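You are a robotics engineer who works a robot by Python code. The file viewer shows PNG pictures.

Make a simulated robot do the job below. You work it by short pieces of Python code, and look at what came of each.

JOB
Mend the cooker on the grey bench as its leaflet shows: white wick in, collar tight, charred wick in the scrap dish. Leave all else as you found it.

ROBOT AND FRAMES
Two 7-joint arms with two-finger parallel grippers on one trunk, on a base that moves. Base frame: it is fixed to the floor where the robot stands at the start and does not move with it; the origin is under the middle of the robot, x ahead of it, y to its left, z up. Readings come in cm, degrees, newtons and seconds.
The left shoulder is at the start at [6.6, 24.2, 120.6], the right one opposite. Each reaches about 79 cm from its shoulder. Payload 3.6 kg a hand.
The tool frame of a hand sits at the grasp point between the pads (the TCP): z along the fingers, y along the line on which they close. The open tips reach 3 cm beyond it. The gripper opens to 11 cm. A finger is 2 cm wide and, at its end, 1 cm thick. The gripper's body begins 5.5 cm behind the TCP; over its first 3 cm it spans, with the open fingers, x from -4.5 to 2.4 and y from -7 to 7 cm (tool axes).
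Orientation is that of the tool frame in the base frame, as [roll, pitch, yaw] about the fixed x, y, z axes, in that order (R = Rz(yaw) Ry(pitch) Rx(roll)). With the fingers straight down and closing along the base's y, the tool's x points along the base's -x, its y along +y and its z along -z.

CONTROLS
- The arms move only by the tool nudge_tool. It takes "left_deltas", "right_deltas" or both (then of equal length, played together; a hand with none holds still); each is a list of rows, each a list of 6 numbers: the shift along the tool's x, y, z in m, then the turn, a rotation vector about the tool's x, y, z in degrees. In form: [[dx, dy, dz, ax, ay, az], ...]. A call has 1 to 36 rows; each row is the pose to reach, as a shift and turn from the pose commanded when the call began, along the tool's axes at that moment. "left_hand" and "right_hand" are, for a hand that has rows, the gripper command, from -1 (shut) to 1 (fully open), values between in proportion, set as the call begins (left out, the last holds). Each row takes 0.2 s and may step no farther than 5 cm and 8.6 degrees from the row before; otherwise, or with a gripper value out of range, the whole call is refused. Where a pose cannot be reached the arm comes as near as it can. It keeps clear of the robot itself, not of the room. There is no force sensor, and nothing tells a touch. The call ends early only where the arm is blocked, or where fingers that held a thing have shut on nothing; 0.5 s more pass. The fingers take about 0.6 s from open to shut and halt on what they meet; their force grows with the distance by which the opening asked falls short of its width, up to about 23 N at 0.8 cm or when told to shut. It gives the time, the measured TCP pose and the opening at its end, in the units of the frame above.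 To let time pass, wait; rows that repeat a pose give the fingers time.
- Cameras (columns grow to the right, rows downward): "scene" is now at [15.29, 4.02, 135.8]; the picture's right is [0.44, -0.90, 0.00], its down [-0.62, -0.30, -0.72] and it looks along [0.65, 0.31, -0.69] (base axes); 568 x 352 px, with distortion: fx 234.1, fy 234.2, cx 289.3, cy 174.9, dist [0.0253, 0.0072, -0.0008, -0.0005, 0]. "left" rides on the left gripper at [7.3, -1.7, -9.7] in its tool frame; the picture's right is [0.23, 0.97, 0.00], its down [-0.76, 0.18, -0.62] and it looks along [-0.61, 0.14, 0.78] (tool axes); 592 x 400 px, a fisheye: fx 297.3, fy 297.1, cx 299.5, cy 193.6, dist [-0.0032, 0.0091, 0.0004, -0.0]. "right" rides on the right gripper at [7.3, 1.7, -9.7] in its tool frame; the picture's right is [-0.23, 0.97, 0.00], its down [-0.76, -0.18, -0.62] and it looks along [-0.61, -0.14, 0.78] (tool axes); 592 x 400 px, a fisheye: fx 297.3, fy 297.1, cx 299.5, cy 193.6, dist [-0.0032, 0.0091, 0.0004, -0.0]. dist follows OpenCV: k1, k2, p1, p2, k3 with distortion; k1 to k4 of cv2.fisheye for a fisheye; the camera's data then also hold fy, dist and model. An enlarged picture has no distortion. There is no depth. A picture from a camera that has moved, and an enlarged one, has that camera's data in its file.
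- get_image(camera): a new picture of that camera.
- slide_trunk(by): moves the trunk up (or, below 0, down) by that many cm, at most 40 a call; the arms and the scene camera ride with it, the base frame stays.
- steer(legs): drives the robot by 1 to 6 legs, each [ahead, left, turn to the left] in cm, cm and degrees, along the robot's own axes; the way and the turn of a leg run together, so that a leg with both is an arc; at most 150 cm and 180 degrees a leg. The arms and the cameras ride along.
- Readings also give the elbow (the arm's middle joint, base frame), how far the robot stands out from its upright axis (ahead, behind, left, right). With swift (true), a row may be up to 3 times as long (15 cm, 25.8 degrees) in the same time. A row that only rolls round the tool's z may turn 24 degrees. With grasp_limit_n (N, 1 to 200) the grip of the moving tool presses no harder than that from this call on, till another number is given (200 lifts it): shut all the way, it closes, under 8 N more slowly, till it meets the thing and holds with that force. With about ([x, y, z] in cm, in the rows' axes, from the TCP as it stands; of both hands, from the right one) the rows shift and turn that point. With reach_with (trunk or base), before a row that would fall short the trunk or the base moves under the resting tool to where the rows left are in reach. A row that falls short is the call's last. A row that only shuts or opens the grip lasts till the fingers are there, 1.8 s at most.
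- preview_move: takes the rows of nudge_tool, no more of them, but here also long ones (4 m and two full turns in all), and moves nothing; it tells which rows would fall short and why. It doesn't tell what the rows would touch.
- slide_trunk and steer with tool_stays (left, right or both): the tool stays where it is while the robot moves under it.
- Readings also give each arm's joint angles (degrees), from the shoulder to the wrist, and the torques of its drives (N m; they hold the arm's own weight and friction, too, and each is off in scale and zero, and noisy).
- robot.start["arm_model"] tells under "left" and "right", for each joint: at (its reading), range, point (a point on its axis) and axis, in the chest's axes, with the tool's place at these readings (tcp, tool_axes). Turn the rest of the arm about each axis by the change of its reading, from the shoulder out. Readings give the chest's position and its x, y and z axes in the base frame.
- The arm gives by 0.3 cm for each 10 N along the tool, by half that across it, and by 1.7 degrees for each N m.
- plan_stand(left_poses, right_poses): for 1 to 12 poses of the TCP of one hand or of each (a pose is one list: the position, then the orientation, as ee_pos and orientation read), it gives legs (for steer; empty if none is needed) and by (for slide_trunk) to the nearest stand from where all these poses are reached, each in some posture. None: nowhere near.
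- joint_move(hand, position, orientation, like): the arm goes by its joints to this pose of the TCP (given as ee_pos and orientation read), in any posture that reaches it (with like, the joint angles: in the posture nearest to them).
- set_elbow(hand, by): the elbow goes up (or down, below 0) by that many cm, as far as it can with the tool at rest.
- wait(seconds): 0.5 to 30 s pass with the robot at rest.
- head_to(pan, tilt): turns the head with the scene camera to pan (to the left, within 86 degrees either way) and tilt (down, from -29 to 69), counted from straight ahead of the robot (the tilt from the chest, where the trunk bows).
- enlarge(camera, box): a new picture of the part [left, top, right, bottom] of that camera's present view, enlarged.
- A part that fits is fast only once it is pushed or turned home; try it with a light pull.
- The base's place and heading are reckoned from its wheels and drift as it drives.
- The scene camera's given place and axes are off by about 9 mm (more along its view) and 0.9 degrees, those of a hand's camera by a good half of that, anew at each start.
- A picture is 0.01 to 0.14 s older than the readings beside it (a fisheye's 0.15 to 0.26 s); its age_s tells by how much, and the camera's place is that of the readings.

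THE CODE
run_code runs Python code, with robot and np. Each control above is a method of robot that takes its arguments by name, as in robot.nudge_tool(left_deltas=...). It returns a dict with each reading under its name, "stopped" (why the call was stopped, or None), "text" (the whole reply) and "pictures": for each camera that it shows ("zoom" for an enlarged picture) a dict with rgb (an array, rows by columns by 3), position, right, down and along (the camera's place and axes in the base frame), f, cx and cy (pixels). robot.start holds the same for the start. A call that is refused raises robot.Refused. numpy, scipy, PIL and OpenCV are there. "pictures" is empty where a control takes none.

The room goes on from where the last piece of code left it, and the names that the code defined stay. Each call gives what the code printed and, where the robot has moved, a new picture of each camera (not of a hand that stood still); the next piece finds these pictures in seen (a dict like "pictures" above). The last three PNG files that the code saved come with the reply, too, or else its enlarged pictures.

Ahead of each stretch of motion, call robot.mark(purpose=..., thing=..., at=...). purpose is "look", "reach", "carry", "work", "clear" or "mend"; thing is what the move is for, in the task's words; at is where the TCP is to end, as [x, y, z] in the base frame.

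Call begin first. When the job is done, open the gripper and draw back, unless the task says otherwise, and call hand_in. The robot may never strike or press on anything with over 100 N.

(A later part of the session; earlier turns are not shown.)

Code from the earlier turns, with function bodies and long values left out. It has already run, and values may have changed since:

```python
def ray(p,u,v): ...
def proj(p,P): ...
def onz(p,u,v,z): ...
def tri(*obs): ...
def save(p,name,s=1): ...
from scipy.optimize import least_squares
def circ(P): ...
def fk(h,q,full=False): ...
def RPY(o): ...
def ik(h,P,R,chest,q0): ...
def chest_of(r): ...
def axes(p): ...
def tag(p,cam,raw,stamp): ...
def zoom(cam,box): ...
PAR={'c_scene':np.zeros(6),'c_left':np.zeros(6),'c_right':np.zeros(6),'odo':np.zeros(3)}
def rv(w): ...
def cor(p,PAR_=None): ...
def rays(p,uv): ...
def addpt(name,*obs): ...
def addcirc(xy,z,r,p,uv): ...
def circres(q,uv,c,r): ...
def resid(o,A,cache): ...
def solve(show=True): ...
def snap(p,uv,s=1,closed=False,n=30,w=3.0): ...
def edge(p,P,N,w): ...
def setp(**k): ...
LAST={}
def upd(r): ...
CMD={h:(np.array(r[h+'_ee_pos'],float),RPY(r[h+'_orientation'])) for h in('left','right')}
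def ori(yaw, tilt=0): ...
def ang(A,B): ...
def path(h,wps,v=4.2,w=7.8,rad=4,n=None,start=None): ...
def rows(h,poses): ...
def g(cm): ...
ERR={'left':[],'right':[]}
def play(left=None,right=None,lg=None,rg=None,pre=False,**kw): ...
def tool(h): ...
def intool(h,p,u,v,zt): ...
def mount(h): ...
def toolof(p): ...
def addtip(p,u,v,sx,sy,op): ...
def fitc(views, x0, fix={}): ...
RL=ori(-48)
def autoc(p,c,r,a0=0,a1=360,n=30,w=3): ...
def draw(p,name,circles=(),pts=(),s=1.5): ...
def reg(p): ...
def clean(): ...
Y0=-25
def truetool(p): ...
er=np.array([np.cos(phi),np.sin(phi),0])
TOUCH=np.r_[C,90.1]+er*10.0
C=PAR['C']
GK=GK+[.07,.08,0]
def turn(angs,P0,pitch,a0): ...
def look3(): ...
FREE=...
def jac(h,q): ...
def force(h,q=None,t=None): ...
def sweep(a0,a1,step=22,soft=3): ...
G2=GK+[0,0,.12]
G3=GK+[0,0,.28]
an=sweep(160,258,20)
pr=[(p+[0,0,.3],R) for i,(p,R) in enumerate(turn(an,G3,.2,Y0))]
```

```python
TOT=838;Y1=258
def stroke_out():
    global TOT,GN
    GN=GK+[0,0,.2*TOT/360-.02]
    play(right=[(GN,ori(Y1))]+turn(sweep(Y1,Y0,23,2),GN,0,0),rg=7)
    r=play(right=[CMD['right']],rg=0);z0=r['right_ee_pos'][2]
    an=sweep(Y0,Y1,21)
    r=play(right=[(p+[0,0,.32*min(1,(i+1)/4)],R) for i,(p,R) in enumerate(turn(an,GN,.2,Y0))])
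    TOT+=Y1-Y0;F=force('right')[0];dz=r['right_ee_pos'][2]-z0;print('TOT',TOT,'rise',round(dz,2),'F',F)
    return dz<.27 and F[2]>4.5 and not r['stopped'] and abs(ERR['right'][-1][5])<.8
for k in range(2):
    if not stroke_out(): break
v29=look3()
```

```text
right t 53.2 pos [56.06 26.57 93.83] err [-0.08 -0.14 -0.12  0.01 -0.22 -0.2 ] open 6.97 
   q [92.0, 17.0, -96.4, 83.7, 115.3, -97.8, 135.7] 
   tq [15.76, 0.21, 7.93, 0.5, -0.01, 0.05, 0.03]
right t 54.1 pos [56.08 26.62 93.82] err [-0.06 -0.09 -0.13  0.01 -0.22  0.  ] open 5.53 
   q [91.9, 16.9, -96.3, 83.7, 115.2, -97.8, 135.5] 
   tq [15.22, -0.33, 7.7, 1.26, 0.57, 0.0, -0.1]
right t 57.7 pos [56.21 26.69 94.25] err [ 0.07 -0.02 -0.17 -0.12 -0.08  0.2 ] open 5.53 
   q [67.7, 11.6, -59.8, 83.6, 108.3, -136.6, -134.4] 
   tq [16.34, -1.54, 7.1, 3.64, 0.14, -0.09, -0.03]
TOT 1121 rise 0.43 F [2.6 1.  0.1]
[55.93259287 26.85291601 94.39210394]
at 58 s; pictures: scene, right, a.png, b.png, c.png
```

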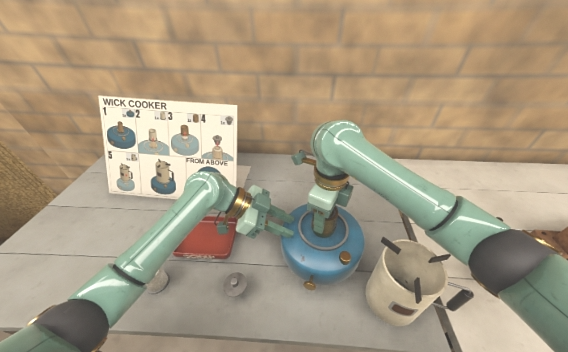

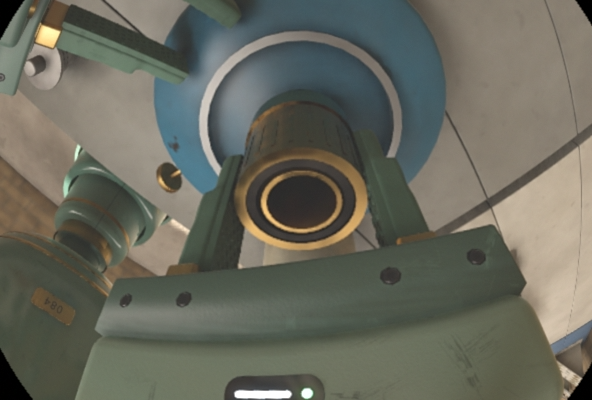

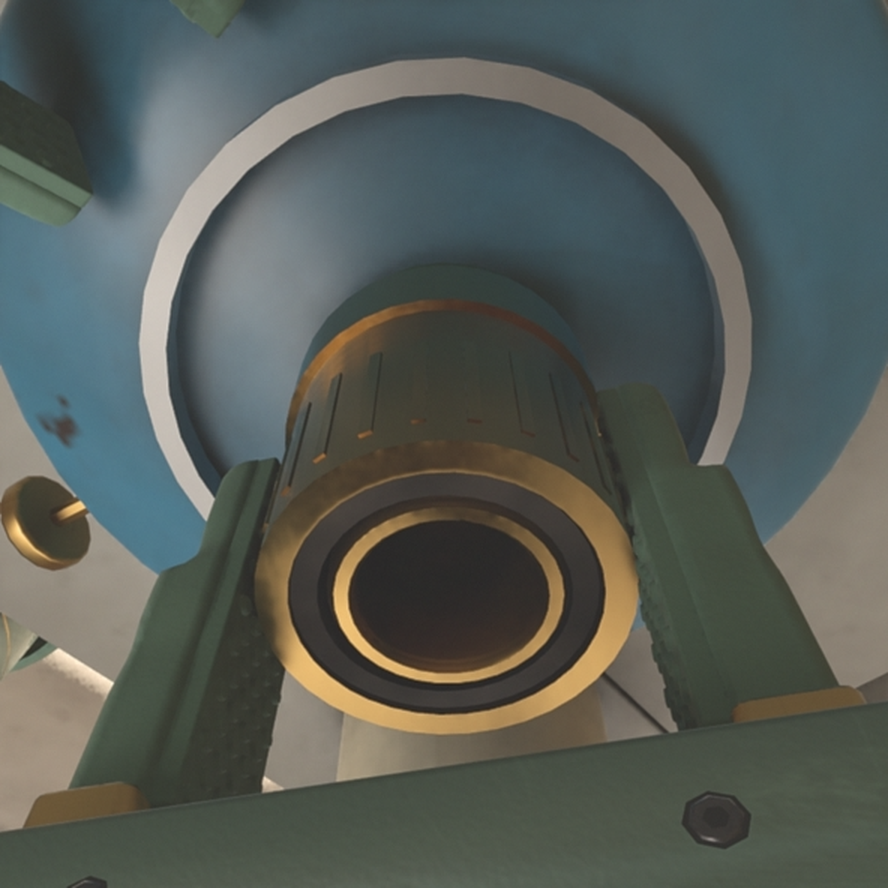

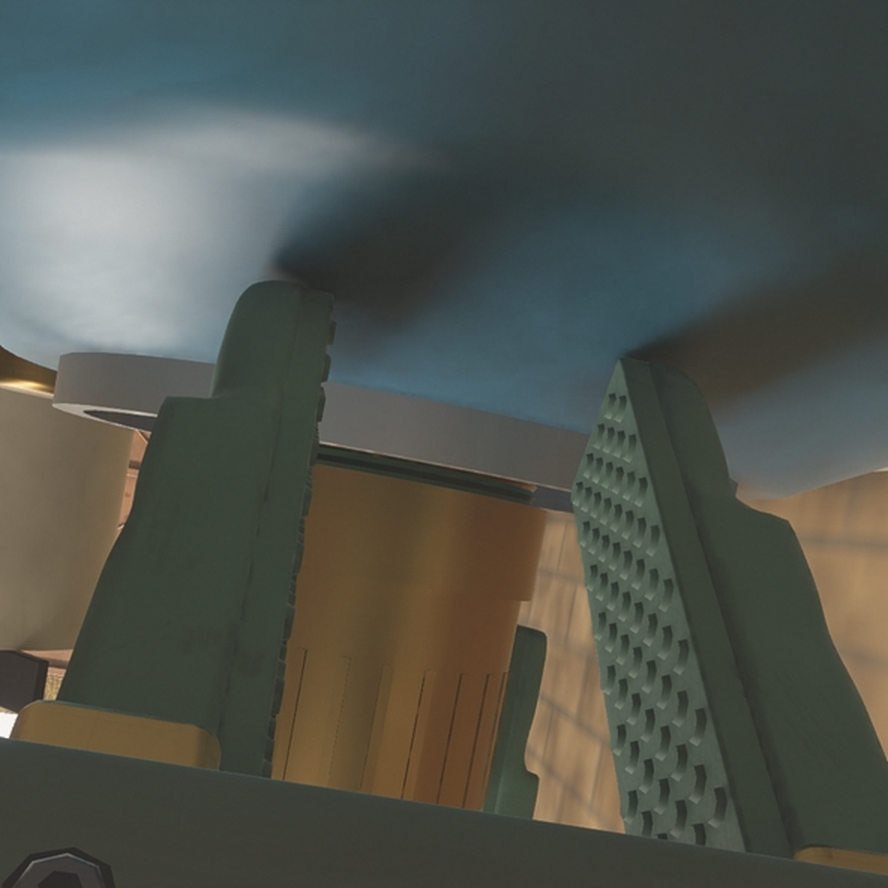

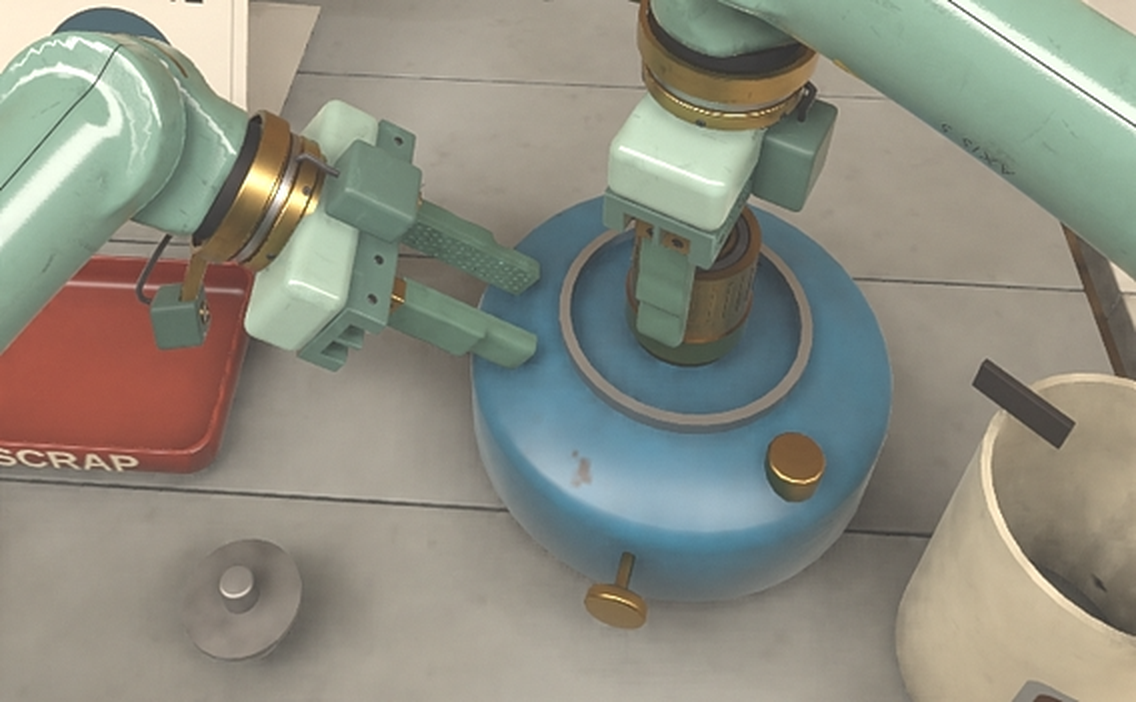

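```python
KFREE=CMD['right'][0].copy();print(KFREE)
FREE['right'].append((LAST['right_joint angles'],LAST['right_joint torques']))
robot.mark(purpose='carry',thing='collar',at=[60.0,2.0,104.0])
r=play(right=path('right',[(KFREE+[0,0,8.3],ori(Y1))],v=1.3));print(force('right'))
v30=look3()
```

```text
[56.13760092 26.70813288 94.42277778]
right t 59.9 pos [ 56.13  26.59 102.62] err [-0.01 -0.12 -0.1  -0.29  0.06  0.  ] open 5.53 
   q [81.2, 13.9, -64.7, 85.3, 125.9, -140.6, -125.4] 
   tq [17.01, -0.68, 7.65, 1.7, 0.18, -0.03, -0.06]
(array([ 3.8,  2. , -0.3]), array([ 0.48,  0.28,  0.46, -0.57,  0.18, -0.03, -0.06]))
[ 56.08851977  26.81044035 102.64141368]
at 60 s; pictures: scene, right, a.png, b.png, c.png
```

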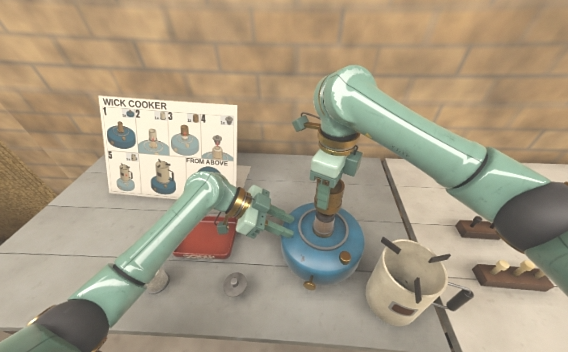

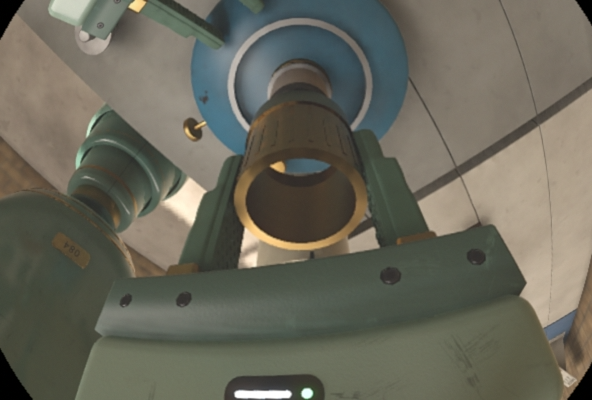

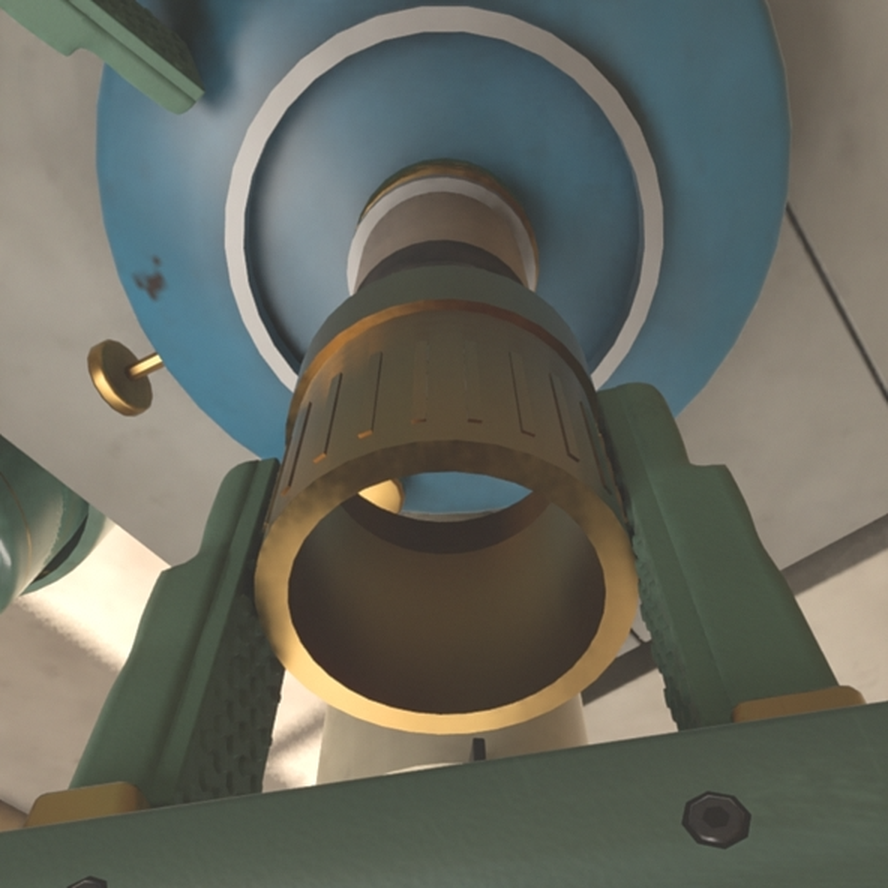

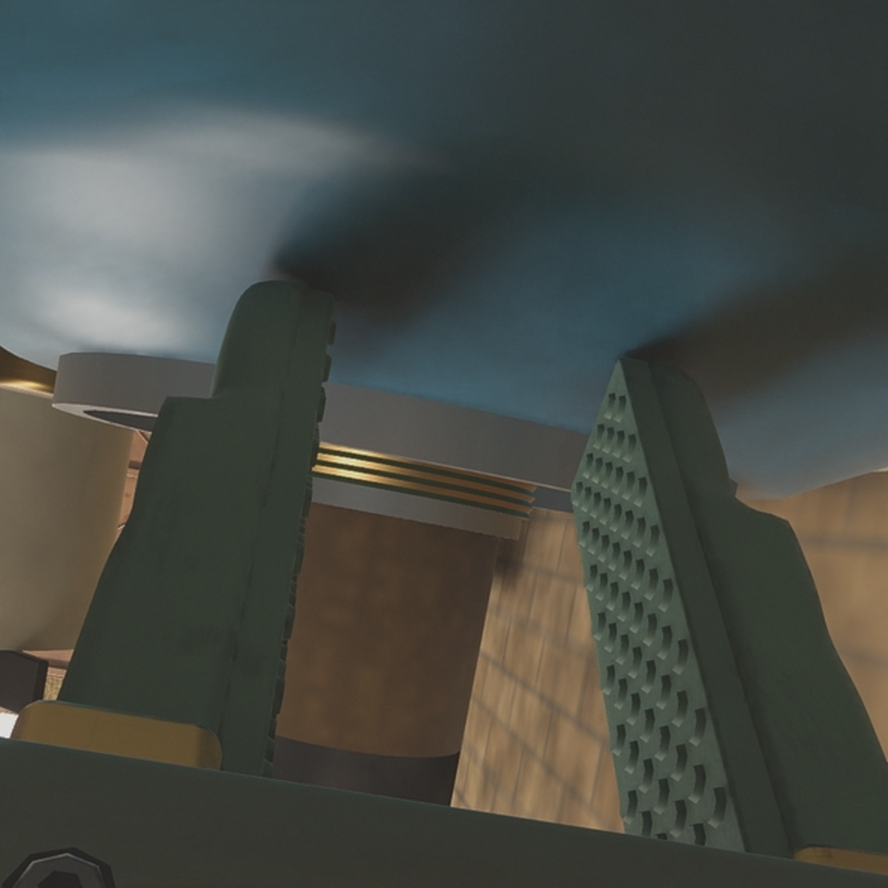

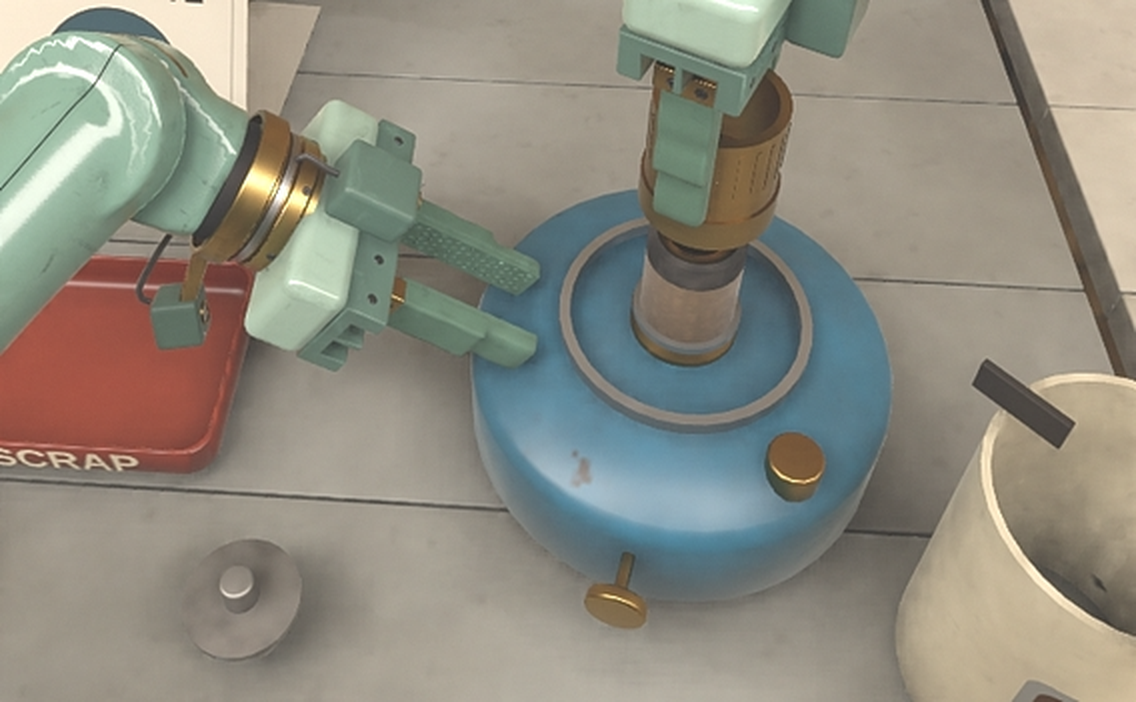

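```python
ASIDE=np.array([61,4,103.5])
GW=np.r_[C,94.5]
robot.mark(purpose='reach',thing='charred wick',at=GW.round(1).tolist())
pl=path('left',[(TOUCH+er*1+[0,0,5],ori(-72,48)),(np.r_[C,101.5]+er*5,ori(-56,15)),(np.r_[C,100.5],RL)],rad=3)
pr=path('right',[(ASIDE,ori(Y1))])
play(left=pl,right=pr,pre=True)
for i,a in enumerate(pl): print((a[0]+a[1]@[0,0,3]).round(1),pr[min(i,len(pr)-1)][0].round(1))
```

```text
11 rows: every row is in reach
[54.1 34.1 88.9] [ 56.4  25.3 102.8]
[54.  34.7 91.5] [ 57.   22.5 102.9]
[54.1 34.6 93.6] [ 57.8  18.8 103. ]
[54.4 33.8 94.7] [ 58.6  15.1 103.1]
[54.6 32.9 95.7] [ 59.4  11.4 103.2]
[54.9 32.1 96.8] [ 60.2   7.7 103.4]
[55.1 31.3 97.9] [ 60.7   5.2 103.5]
[55.4 30.1 98.3] [ 61.    4.  103.5]
[55.7 28.4 97.9] [ 61.    4.  103.5]
[56.  27.3 97.6] [ 61.    4.  103.5]
[56.1 26.7 97.5] [ 61.    4.  103.5]
at 60 s; pictures: scene
```

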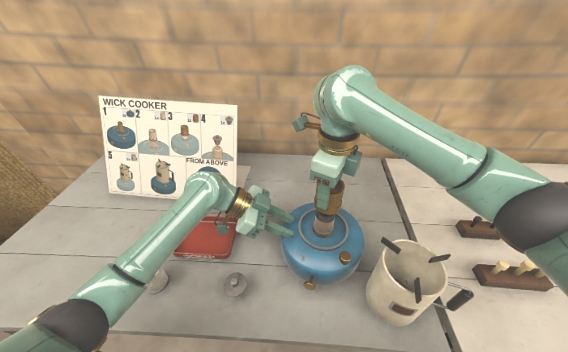

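```python
r=play(left=pl,right=pr)
FREE['left'].append((LAST['left_joint angles'],LAST['left_joint torques']))
zl31=zoom('left',[200,0,400,200]);save(zl31,'a.png',1.5);print(toolof(zl31)[0])
zs31=zoom('scene',[298,190,358,255]);save(zs31,'b.png',2)
```

```text
left t 62.5 pos [ 55.89  26.81 100.88] err [-0.19  0.14  0.38  0.13 -0.15 -0.2 ] open 3.25 
   q [85.4, -2.7, -72.7, 68.2, 116.8, -127.1, 50.8] 
   tq [16.41, -1.61, 6.5, 2.34, -0.1, 0.11, -0.05]
right t 62.5 pos [ 61.12   4.12 103.45] err [ 0.12  0.12 -0.05 -0.2   0.04  0.  ] open 5.53 
   q [75.7, 46.6, -55.5, 97.0, 131.6, -141.2, -146.2] 
   tq [14.62, 2.19, 7.47, 1.73, 0.06, -0.03, -0.03]
[ 55.96249306  26.78879398 100.77550931]
at 62 s; pictures: scene, right, left, a.png, b.png
```

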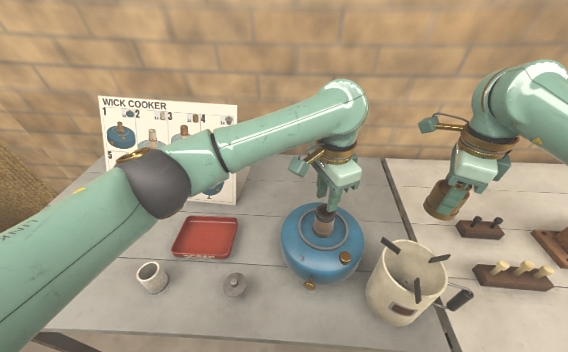

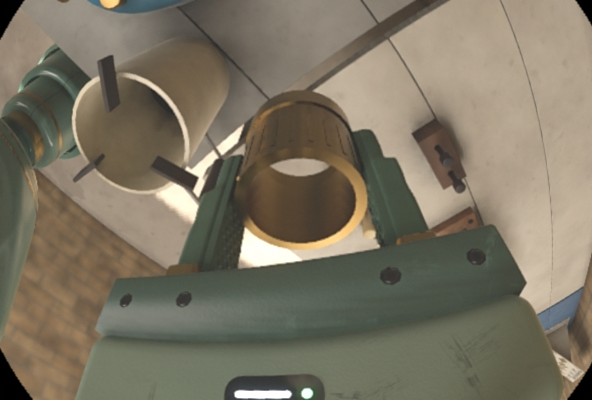

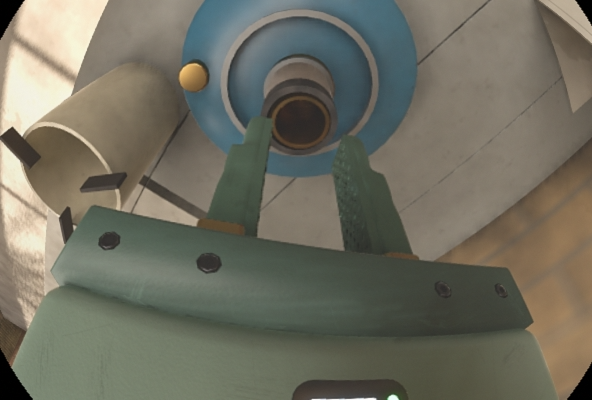

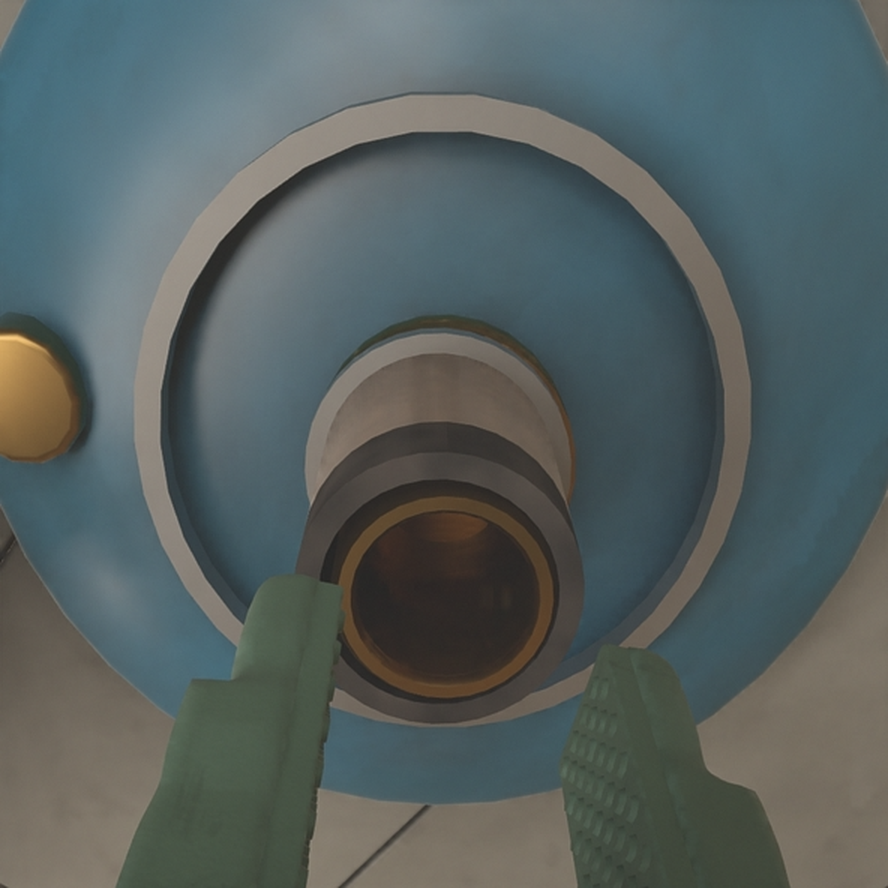

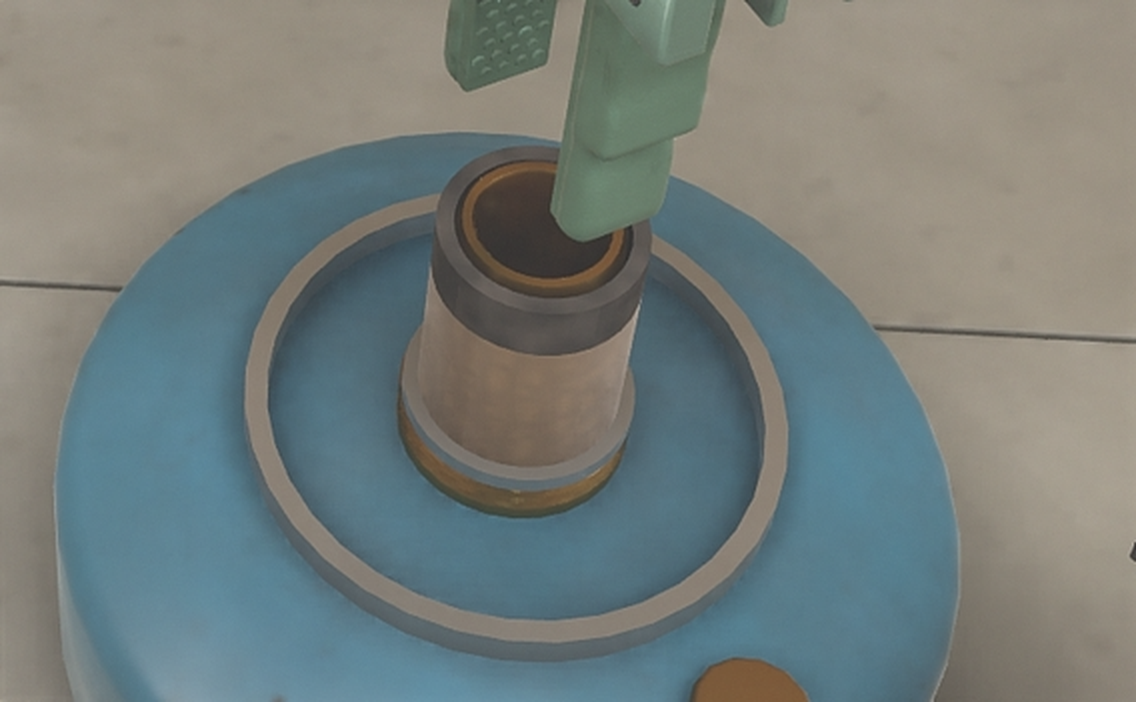

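```python
def locate(p,ring=(5,280),tube=None,name=None,w=7):
    # TCP relative to the cooker's axis, from ring (and tube) edges in a hand picture
    p=dict(p);p['stamp']='x';d=np.zeros(3)
    for ww in (w,3,2):
        cs=[(np.r_[C,PAR['ringz']],PAR['ringri'][0],a) for a in (ring if isinstance(ring,list) else [ring])]
        if tube: cs.append((np.r_[C,PAR['Tz']],PAR['Tr'][0],tube))
        if ww==w: cs=[c for c in cs if c[1]>3]
        es=[autoc(p,c-d,r,*a,w=ww) for c,r,a in cs];q=cor(p)
        s=least_squares(lambda d:np.concatenate([circres(q,e,c-d,r) for e,(c,r,a) in zip(es,cs) if len(e)]+[d*.05]),d,loss='cauchy',f_scale=.025);d=s.x
    if name: draw(p,name,[(c-d,r) for c,r,a in cs],es)
    P=toolof(p)[0]+d;print('true TCP',P.round(2),'off axis',(P[:2]-C).round(2),'med res',np.median(np.abs(s.fun)).round(3));return P,d
P,d=locate(zl31,(5,275),(0,360),'a.png',w=10);print(CMD['left'][0])
```

```text
true TCP [ 55.88  26.94 101.02] off axis [-0.19  0.27] med res 0.006
[ 56.07536971  26.67164642 100.5       ]
at 62 s; pictures: a.png
```

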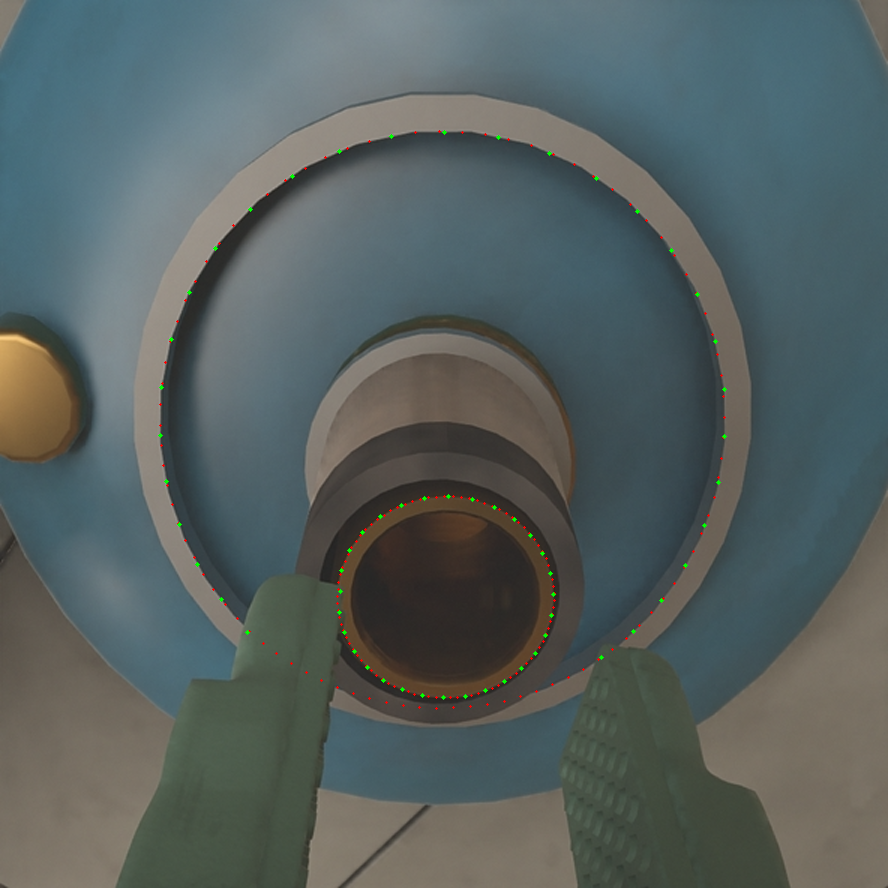

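```python
CMD['left']=(np.array([55.9,26.87,100.92]),CMD['left'][1])
pl=[(np.r_[C,z],RL) for z in (100.4,99.2,97.3,95.6,94.7,94.5)]
r=play(left=pl,lg=6.3)
zl32=zoom('left',[170,20,430,280]);P,d=locate(zl32,(40,230),(0,360),'a.png',w=8)
```

```text
left t 63.9 pos [56.17 26.71 94.31] err [ 0.09  0.04 -0.19  0.21 -0.08 -0.3 ] open 6.36 
   q [77.2, -3.9, -72.1, 65.4, 104.8, -121.3, 44.2] 
   tq [16.32, -2.23, 5.72, 3.16, -0.02, 0.04, 0.03]
true TCP [56.09 26.64 94.58] off axis [ 0.02 -0.04] med res 0.004
at 64 s; pictures: scene, left, a.png
```

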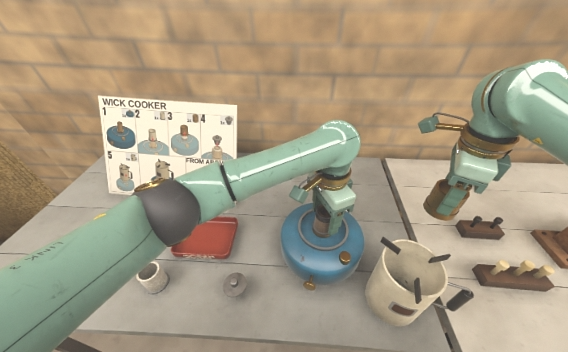

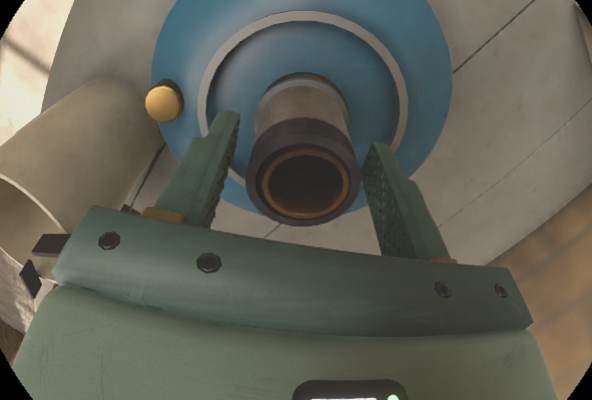

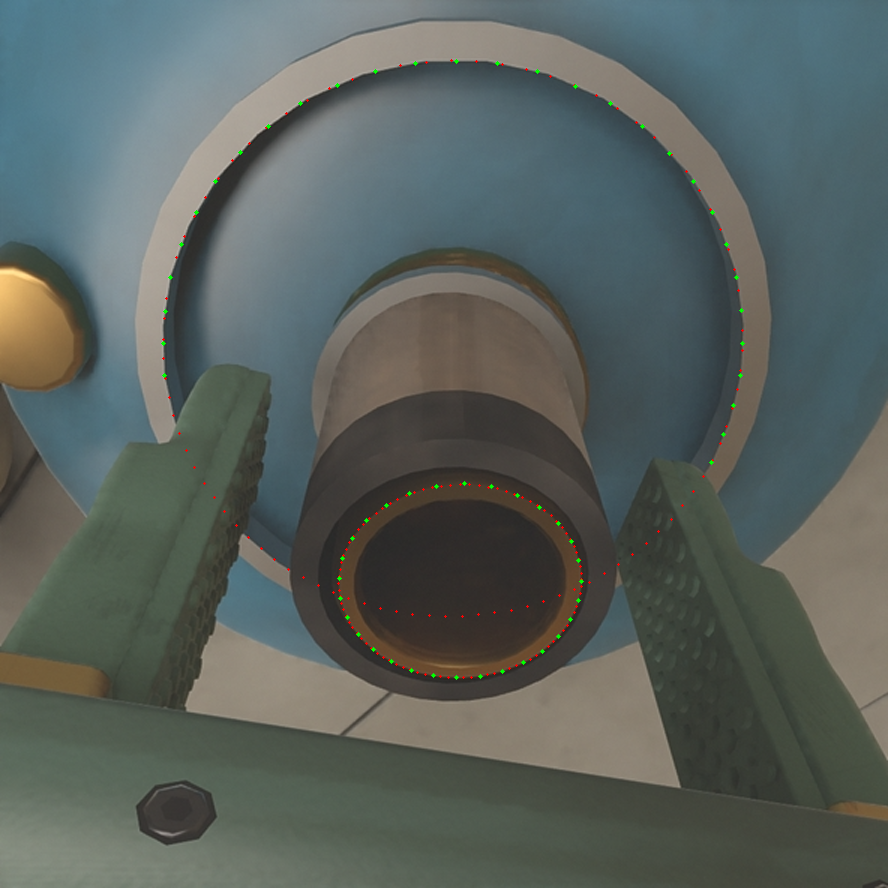

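```python
r=play(left=[CMD['left']],lg=0,grasp_limit_n=14)
zl33=zoom('left',[170,20,430,280]);save(zl33,'a.png',1.5)
DISH=np.array([49.3,56.2,85.55])
robot.mark(purpose='carry',thing='charred wick',at=DISH.tolist())
r=play(left=path('left',[(GW+[0,0,7.2],RL)],v=1.6));print(force('left'))
zl34=zoom('left',[170,20,430,280]);P,d=locate(zl34,(20,250),None,'b.png',w=8)
zs34=zoom('scene',[298,175,358,245]);save(zs34,'c.png',2)
```

```text
left t 65.2 pos [56.2  26.74 94.33] err [ 0.12  0.07 -0.17  0.07  0.07 -0.3 ] open 4.4 
   q [77.2, -4.0, -72.0, 64.9, 105.0, -121.3, 43.9] 
   tq [16.42, -2.98, 5.69, 2.53, -0.21, 0.16, -0.05]
left t 66.9 pos [ 56.28  26.62 101.51] err [ 0.2  -0.05 -0.19  0.   -0.   -0.2 ] open 4.4 
   q [86.0, -3.6, -71.8, 66.6, 117.6, -128.3, 50.8] 
   tq [17.03, -2.17, 6.26, 1.85, 0.0, -0.03, -0.05]
(array([ 4.4, -2.8, -1.5]), array([ 0.18, -0.7 ,  0.01, -0.24, -0.  , -0.03, -0.05]))
true TCP [ 56.27  26.71 101.29] off axis [0.19 0.04] med res 0.005
at 67 s; pictures: scene, left, a.png, b.png, c.png
```

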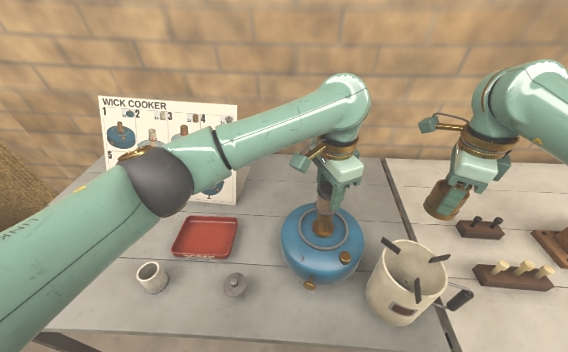

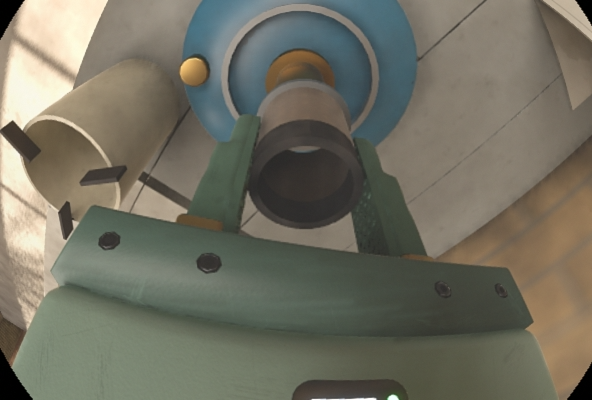

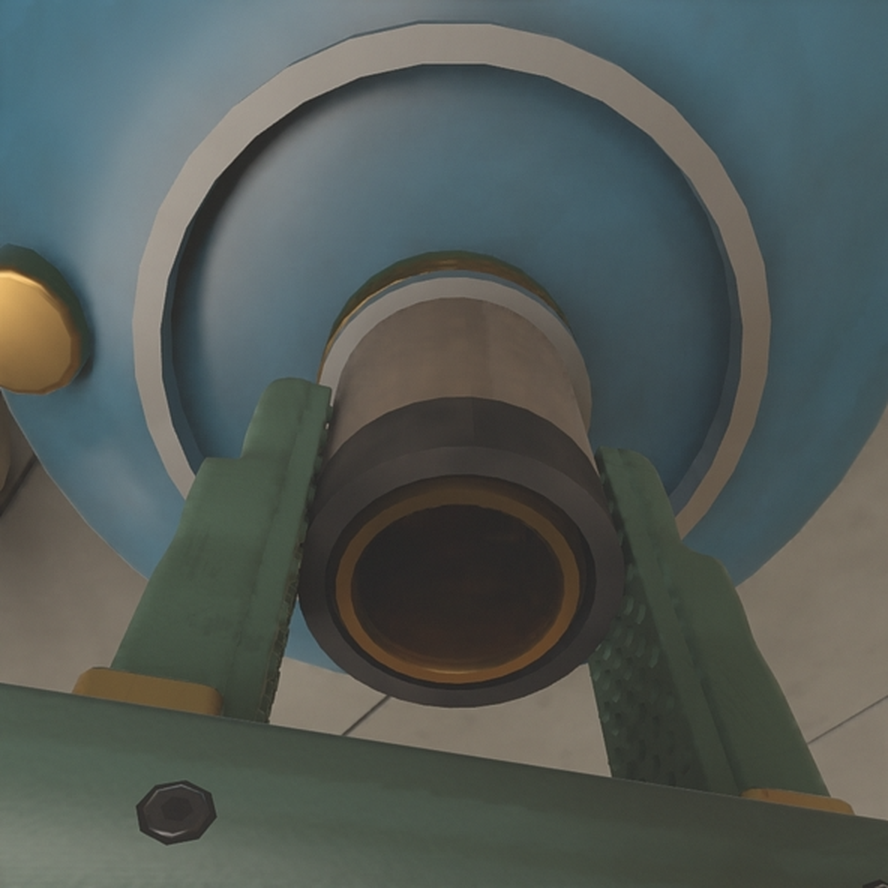

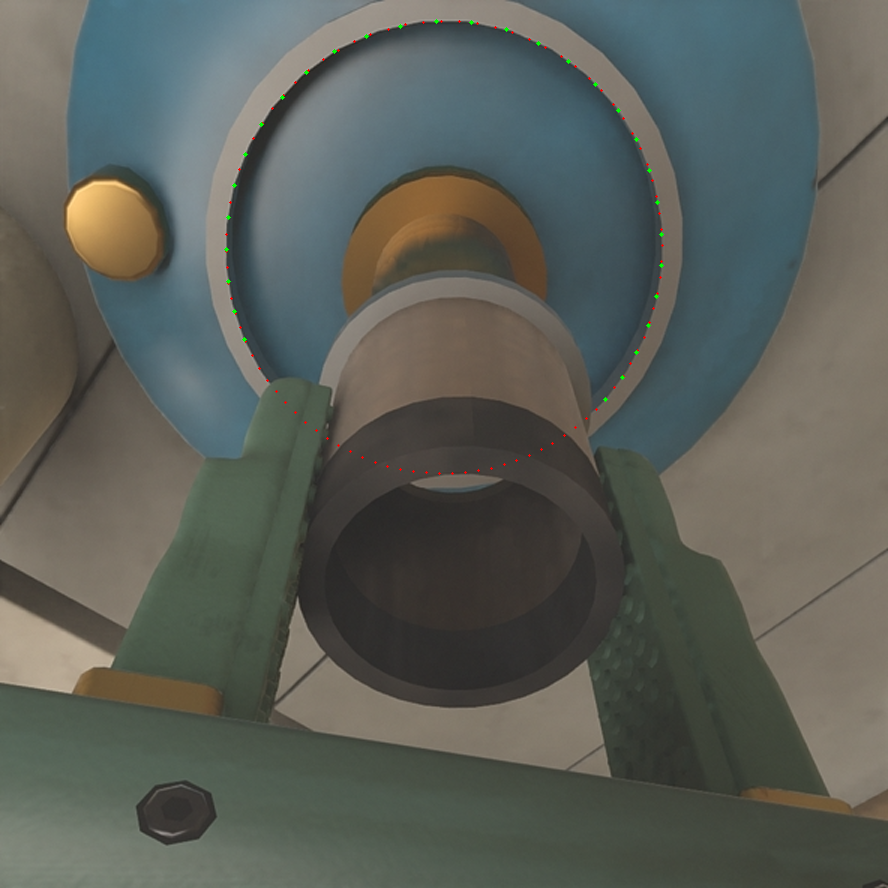

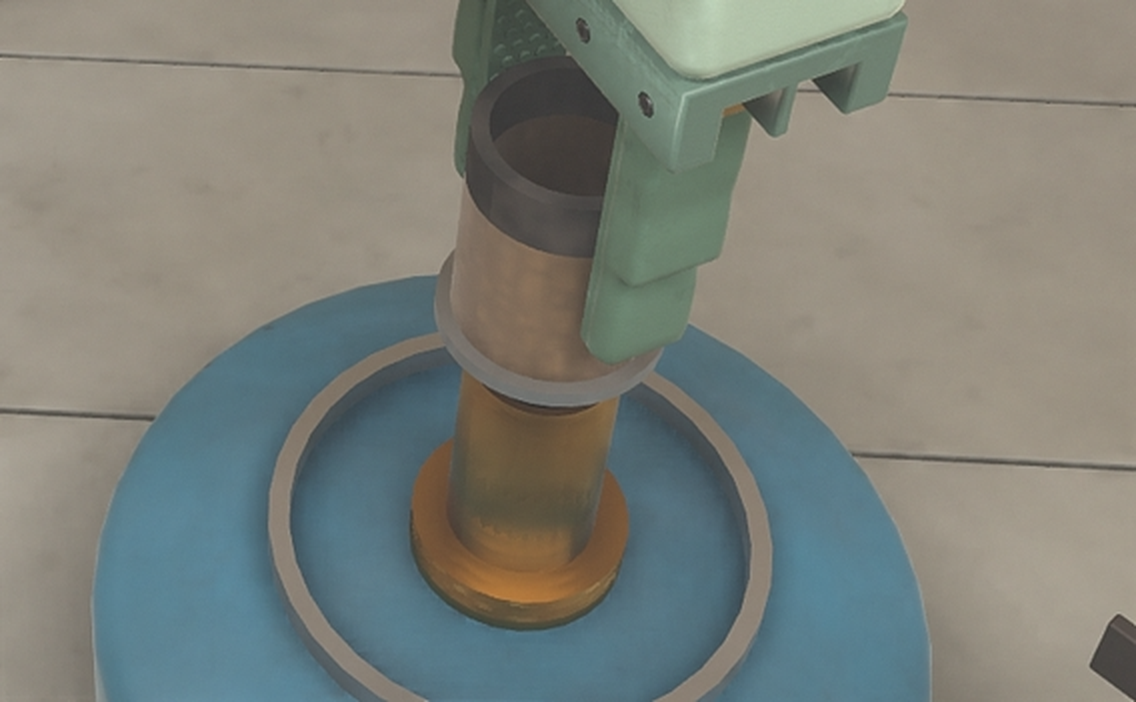

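```python
CMD['left']=(CMD['left'][0]+[.1,0,-.13],CMD['left'][1])
DISH=np.array([49.3,56.2,85.42])
pl=path('left',[(np.r_[C[0]-1.5,C[1]+7,102],RL),(DISH+[0,-1,9],RL),(DISH+[0,0,.6],RL)],rad=4)+[(DISH+[0,0,.2],RL),(DISH,RL)]
r=play(left=pl);print(force('left'))
zl35=zoom('left',[170,20,430,280]);save(zl35,'a.png',1.5);print(toolof(zl35)[0])
```

```text
left t 69.9 pos [49.51 56.28 85.43] err [ 0.21  0.08  0.01  0.07 -0.07 -0.3 ] open 4.4 
   q [56.0, 37.8, -56.5, 87.7, 95.8, -114.1, 15.5] 
   tq [12.13, 2.19, 5.31, 2.65, -0.07, 0.14, -0.06]
(array([ 1.7, -0.6, -5.8]), array([-2.36, -0.63, -1.04, -0.71, -0.07,  0.14, -0.06]))
[49.25195613 56.31802079 85.50933986]
at 70 s; pictures: scene, left, a.png
```

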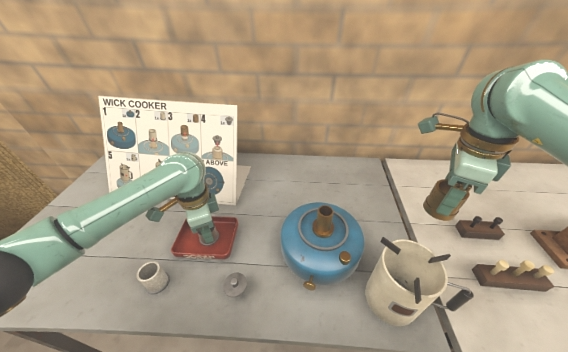

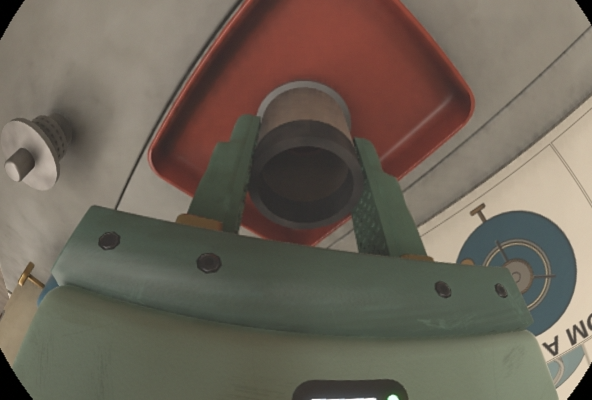

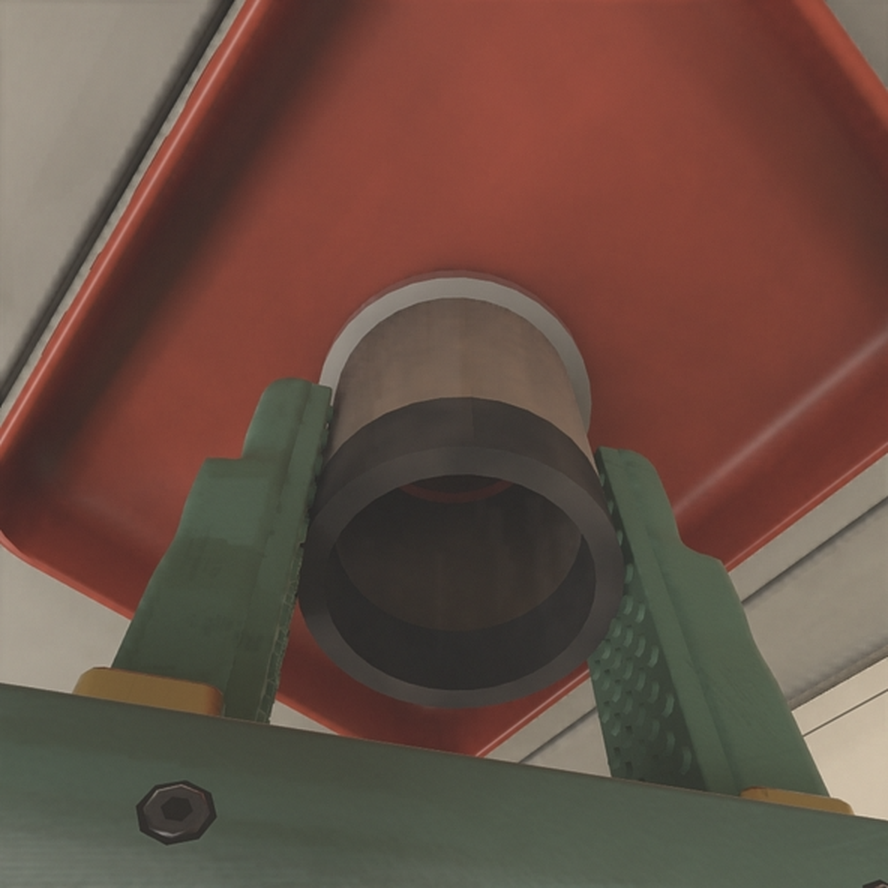

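```python
robot.mark(purpose='clear',thing='charred wick',at=(DISH+[0,0,7]).tolist())
r=play(left=[CMD['left']],lg=6.5)
W=PAR['W'];GN_=np.r_[W,85.2]
robot.mark(purpose='reach',thing='white wick',at=GN_.round(1).tolist())
pl=path('left',[(DISH+[0,0,7.5],RL),(np.r_[W,91.0],RL)],rad=3,v=3.5)
r=play(left=pl);FREE['left'].append((LAST['left_joint angles'],LAST['left_joint torques']))
zl36=zoom('left',[220,30,380,190]);save(zl36,'a.png',1.5);print(toolof(zl36)[0],W)
```

```text
left t 70.5 pos [49.38 56.13 85.31] err [ 0.08 -0.07 -0.11  0.07  0.07 -0.3 ] open 6.48 
   q [55.8, 37.7, -56.5, 87.7, 95.6, -114.0, 15.5] 
   tq [14.06, 2.85, 6.31, 3.6, -0.06, 0.02, -0.01]
left t 72.8 pos [35.3  61.19 90.99] err [ 0.1  -0.09 -0.01  0.07 -0.07 -0.3 ] open 6.48 
   q [46.5, 67.5, -51.7, 120.8, 105.5, -110.0, 20.9] 
   tq [8.95, 7.14, 6.35, 2.26, -0.02, 0.03, -0.01]
[35.19910852 61.1322922  91.05715155] [35.19760213 61.27552428]
at 73 s; pictures: scene, left, a.png
```

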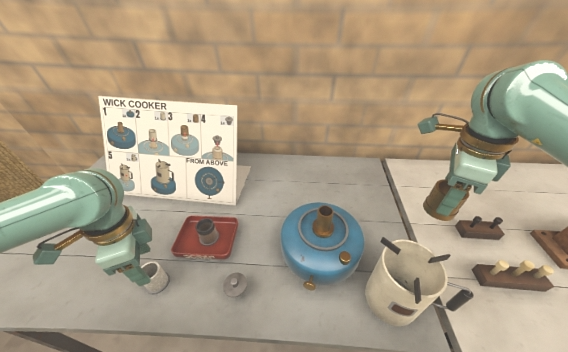

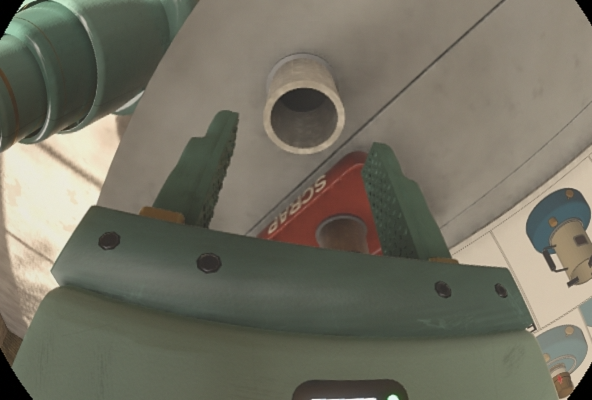

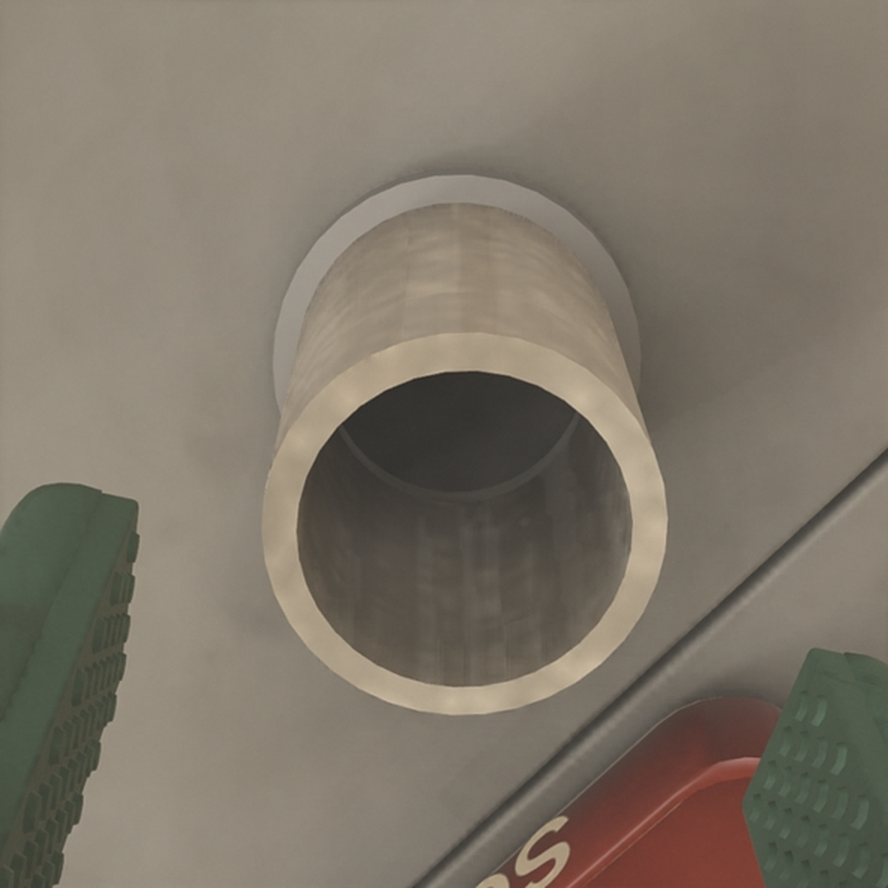

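```python
e=snap(zl36,[(297,535),(345,420),(465,371),(585,418),(633,530),(585,640),(465,687),(345,645)],1.5,True)
print(PAR['Wri'],PAR['Wz'],PAR['Wro'])
a=fitc([(zl36,e)],[*W,85.8,1.85],{3:PAR['Wri'][0]});b=fitc([(zl36,e)],[*W,85.8,1.85],{2:PAR['Wz'][0]})
P=toolof(zl36)[0];print(a,b,(a[0][:3]-P).round(2),(b[0][:3]-P).round(2))
e0=snap(zl34,[(326,580),(365,505),(460,474),(555,503),(596,585),(555,662),(460,690),(365,660)],1.5,True)
c=fitc([(zl34,e0)],[*C,102,1.85],{3:PAR['Wri'][0]});print('charred in hand',c,(c[0][:3]-toolof(zl34)[0]).round(2))
```

```text
[1.85097938] [85.92331534] [2.24483238]
(array([35.  , 61.35, 85.79,  1.85]), 0.002) (array([34.95, 61.38, 85.92,  1.83]), 0.002) [-0.2   0.22 -5.27] [-0.25  0.25 -5.14]
charred in hand (array([ 56.16,  26.62, 102.15,   1.85]), 0.004) [-0.09  0.09  0.63]
at 73 s; pictures: none, as the robot has not moved
```

```python
P0=CMD['left'][0]+[-.14,.16,-5.88]
r=play(left=path('left',[(P0,RL)],v=2.5))
r=play(left=[CMD['left']],lg=0,grasp_limit_n=14)
zl37=zoom('left',[170,20,430,280]);save(zl37,'a.png',1.5)
assert 4.1<r['left_opening']<4.7
robot.mark(purpose='carry',thing='white wick',at=GW.round(1).tolist())
UP=np.r_[C,101.2]
pl=path('left',[(P0+[0,0,10],RL),(UP+[-4,7,2],RL),(UP+[0,0,1.2],RL)],rad=4)+[(UP+[0,0,.4],RL),(UP,RL)]
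r=play(left=pl)
zl38=zoom('left',[170,20,430,280]);P,d=locate(zl38,(20,250),None,'b.png',w=8)
zs38=zoom('scene',[298,175,358,245]);save(zs38,'c.png',2)
```

```text
left t 74.1 pos [35.14 61.22 85.07] err [ 0.08 -0.22 -0.05  0.07  0.07 -0.3 ] open 6.48 
   q [39.3, 64.4, -52.8, 115.4, 94.1, -101.4, 14.4] 
   tq [8.56, 7.04, 6.23, 3.0, -0.12, 0.07, 0.03]
left t 75.5 pos [35.2  61.22 85.  ] err [ 0.14 -0.22 -0.12  0.13 -0.15  0.1 ] open 4.39 
   q [39.2, 64.6, -52.7, 115.6, 93.9, -101.0, 14.6] 
   tq [9.08, 7.09, 5.96, 2.33, -0.21, -0.05, -0.06]
left t 79.2 pos [ 56.06  26.54 101.17] err [-0.02 -0.13 -0.03  0.07  0.07 -0.  ] open 4.39 
   q [84.5, -3.6, -70.5, 67.6, 116.5, -129.6, 52.1] 
   tq [17.08, -1.37, 6.17, 2.55, -0.06, 0.07, 0.0]
true TCP [ 56.05  26.63 101.74] off axis [-0.03 -0.04] med res 0.005
at 79 s; pictures: scene, left, a.png, b.png, c.png
```

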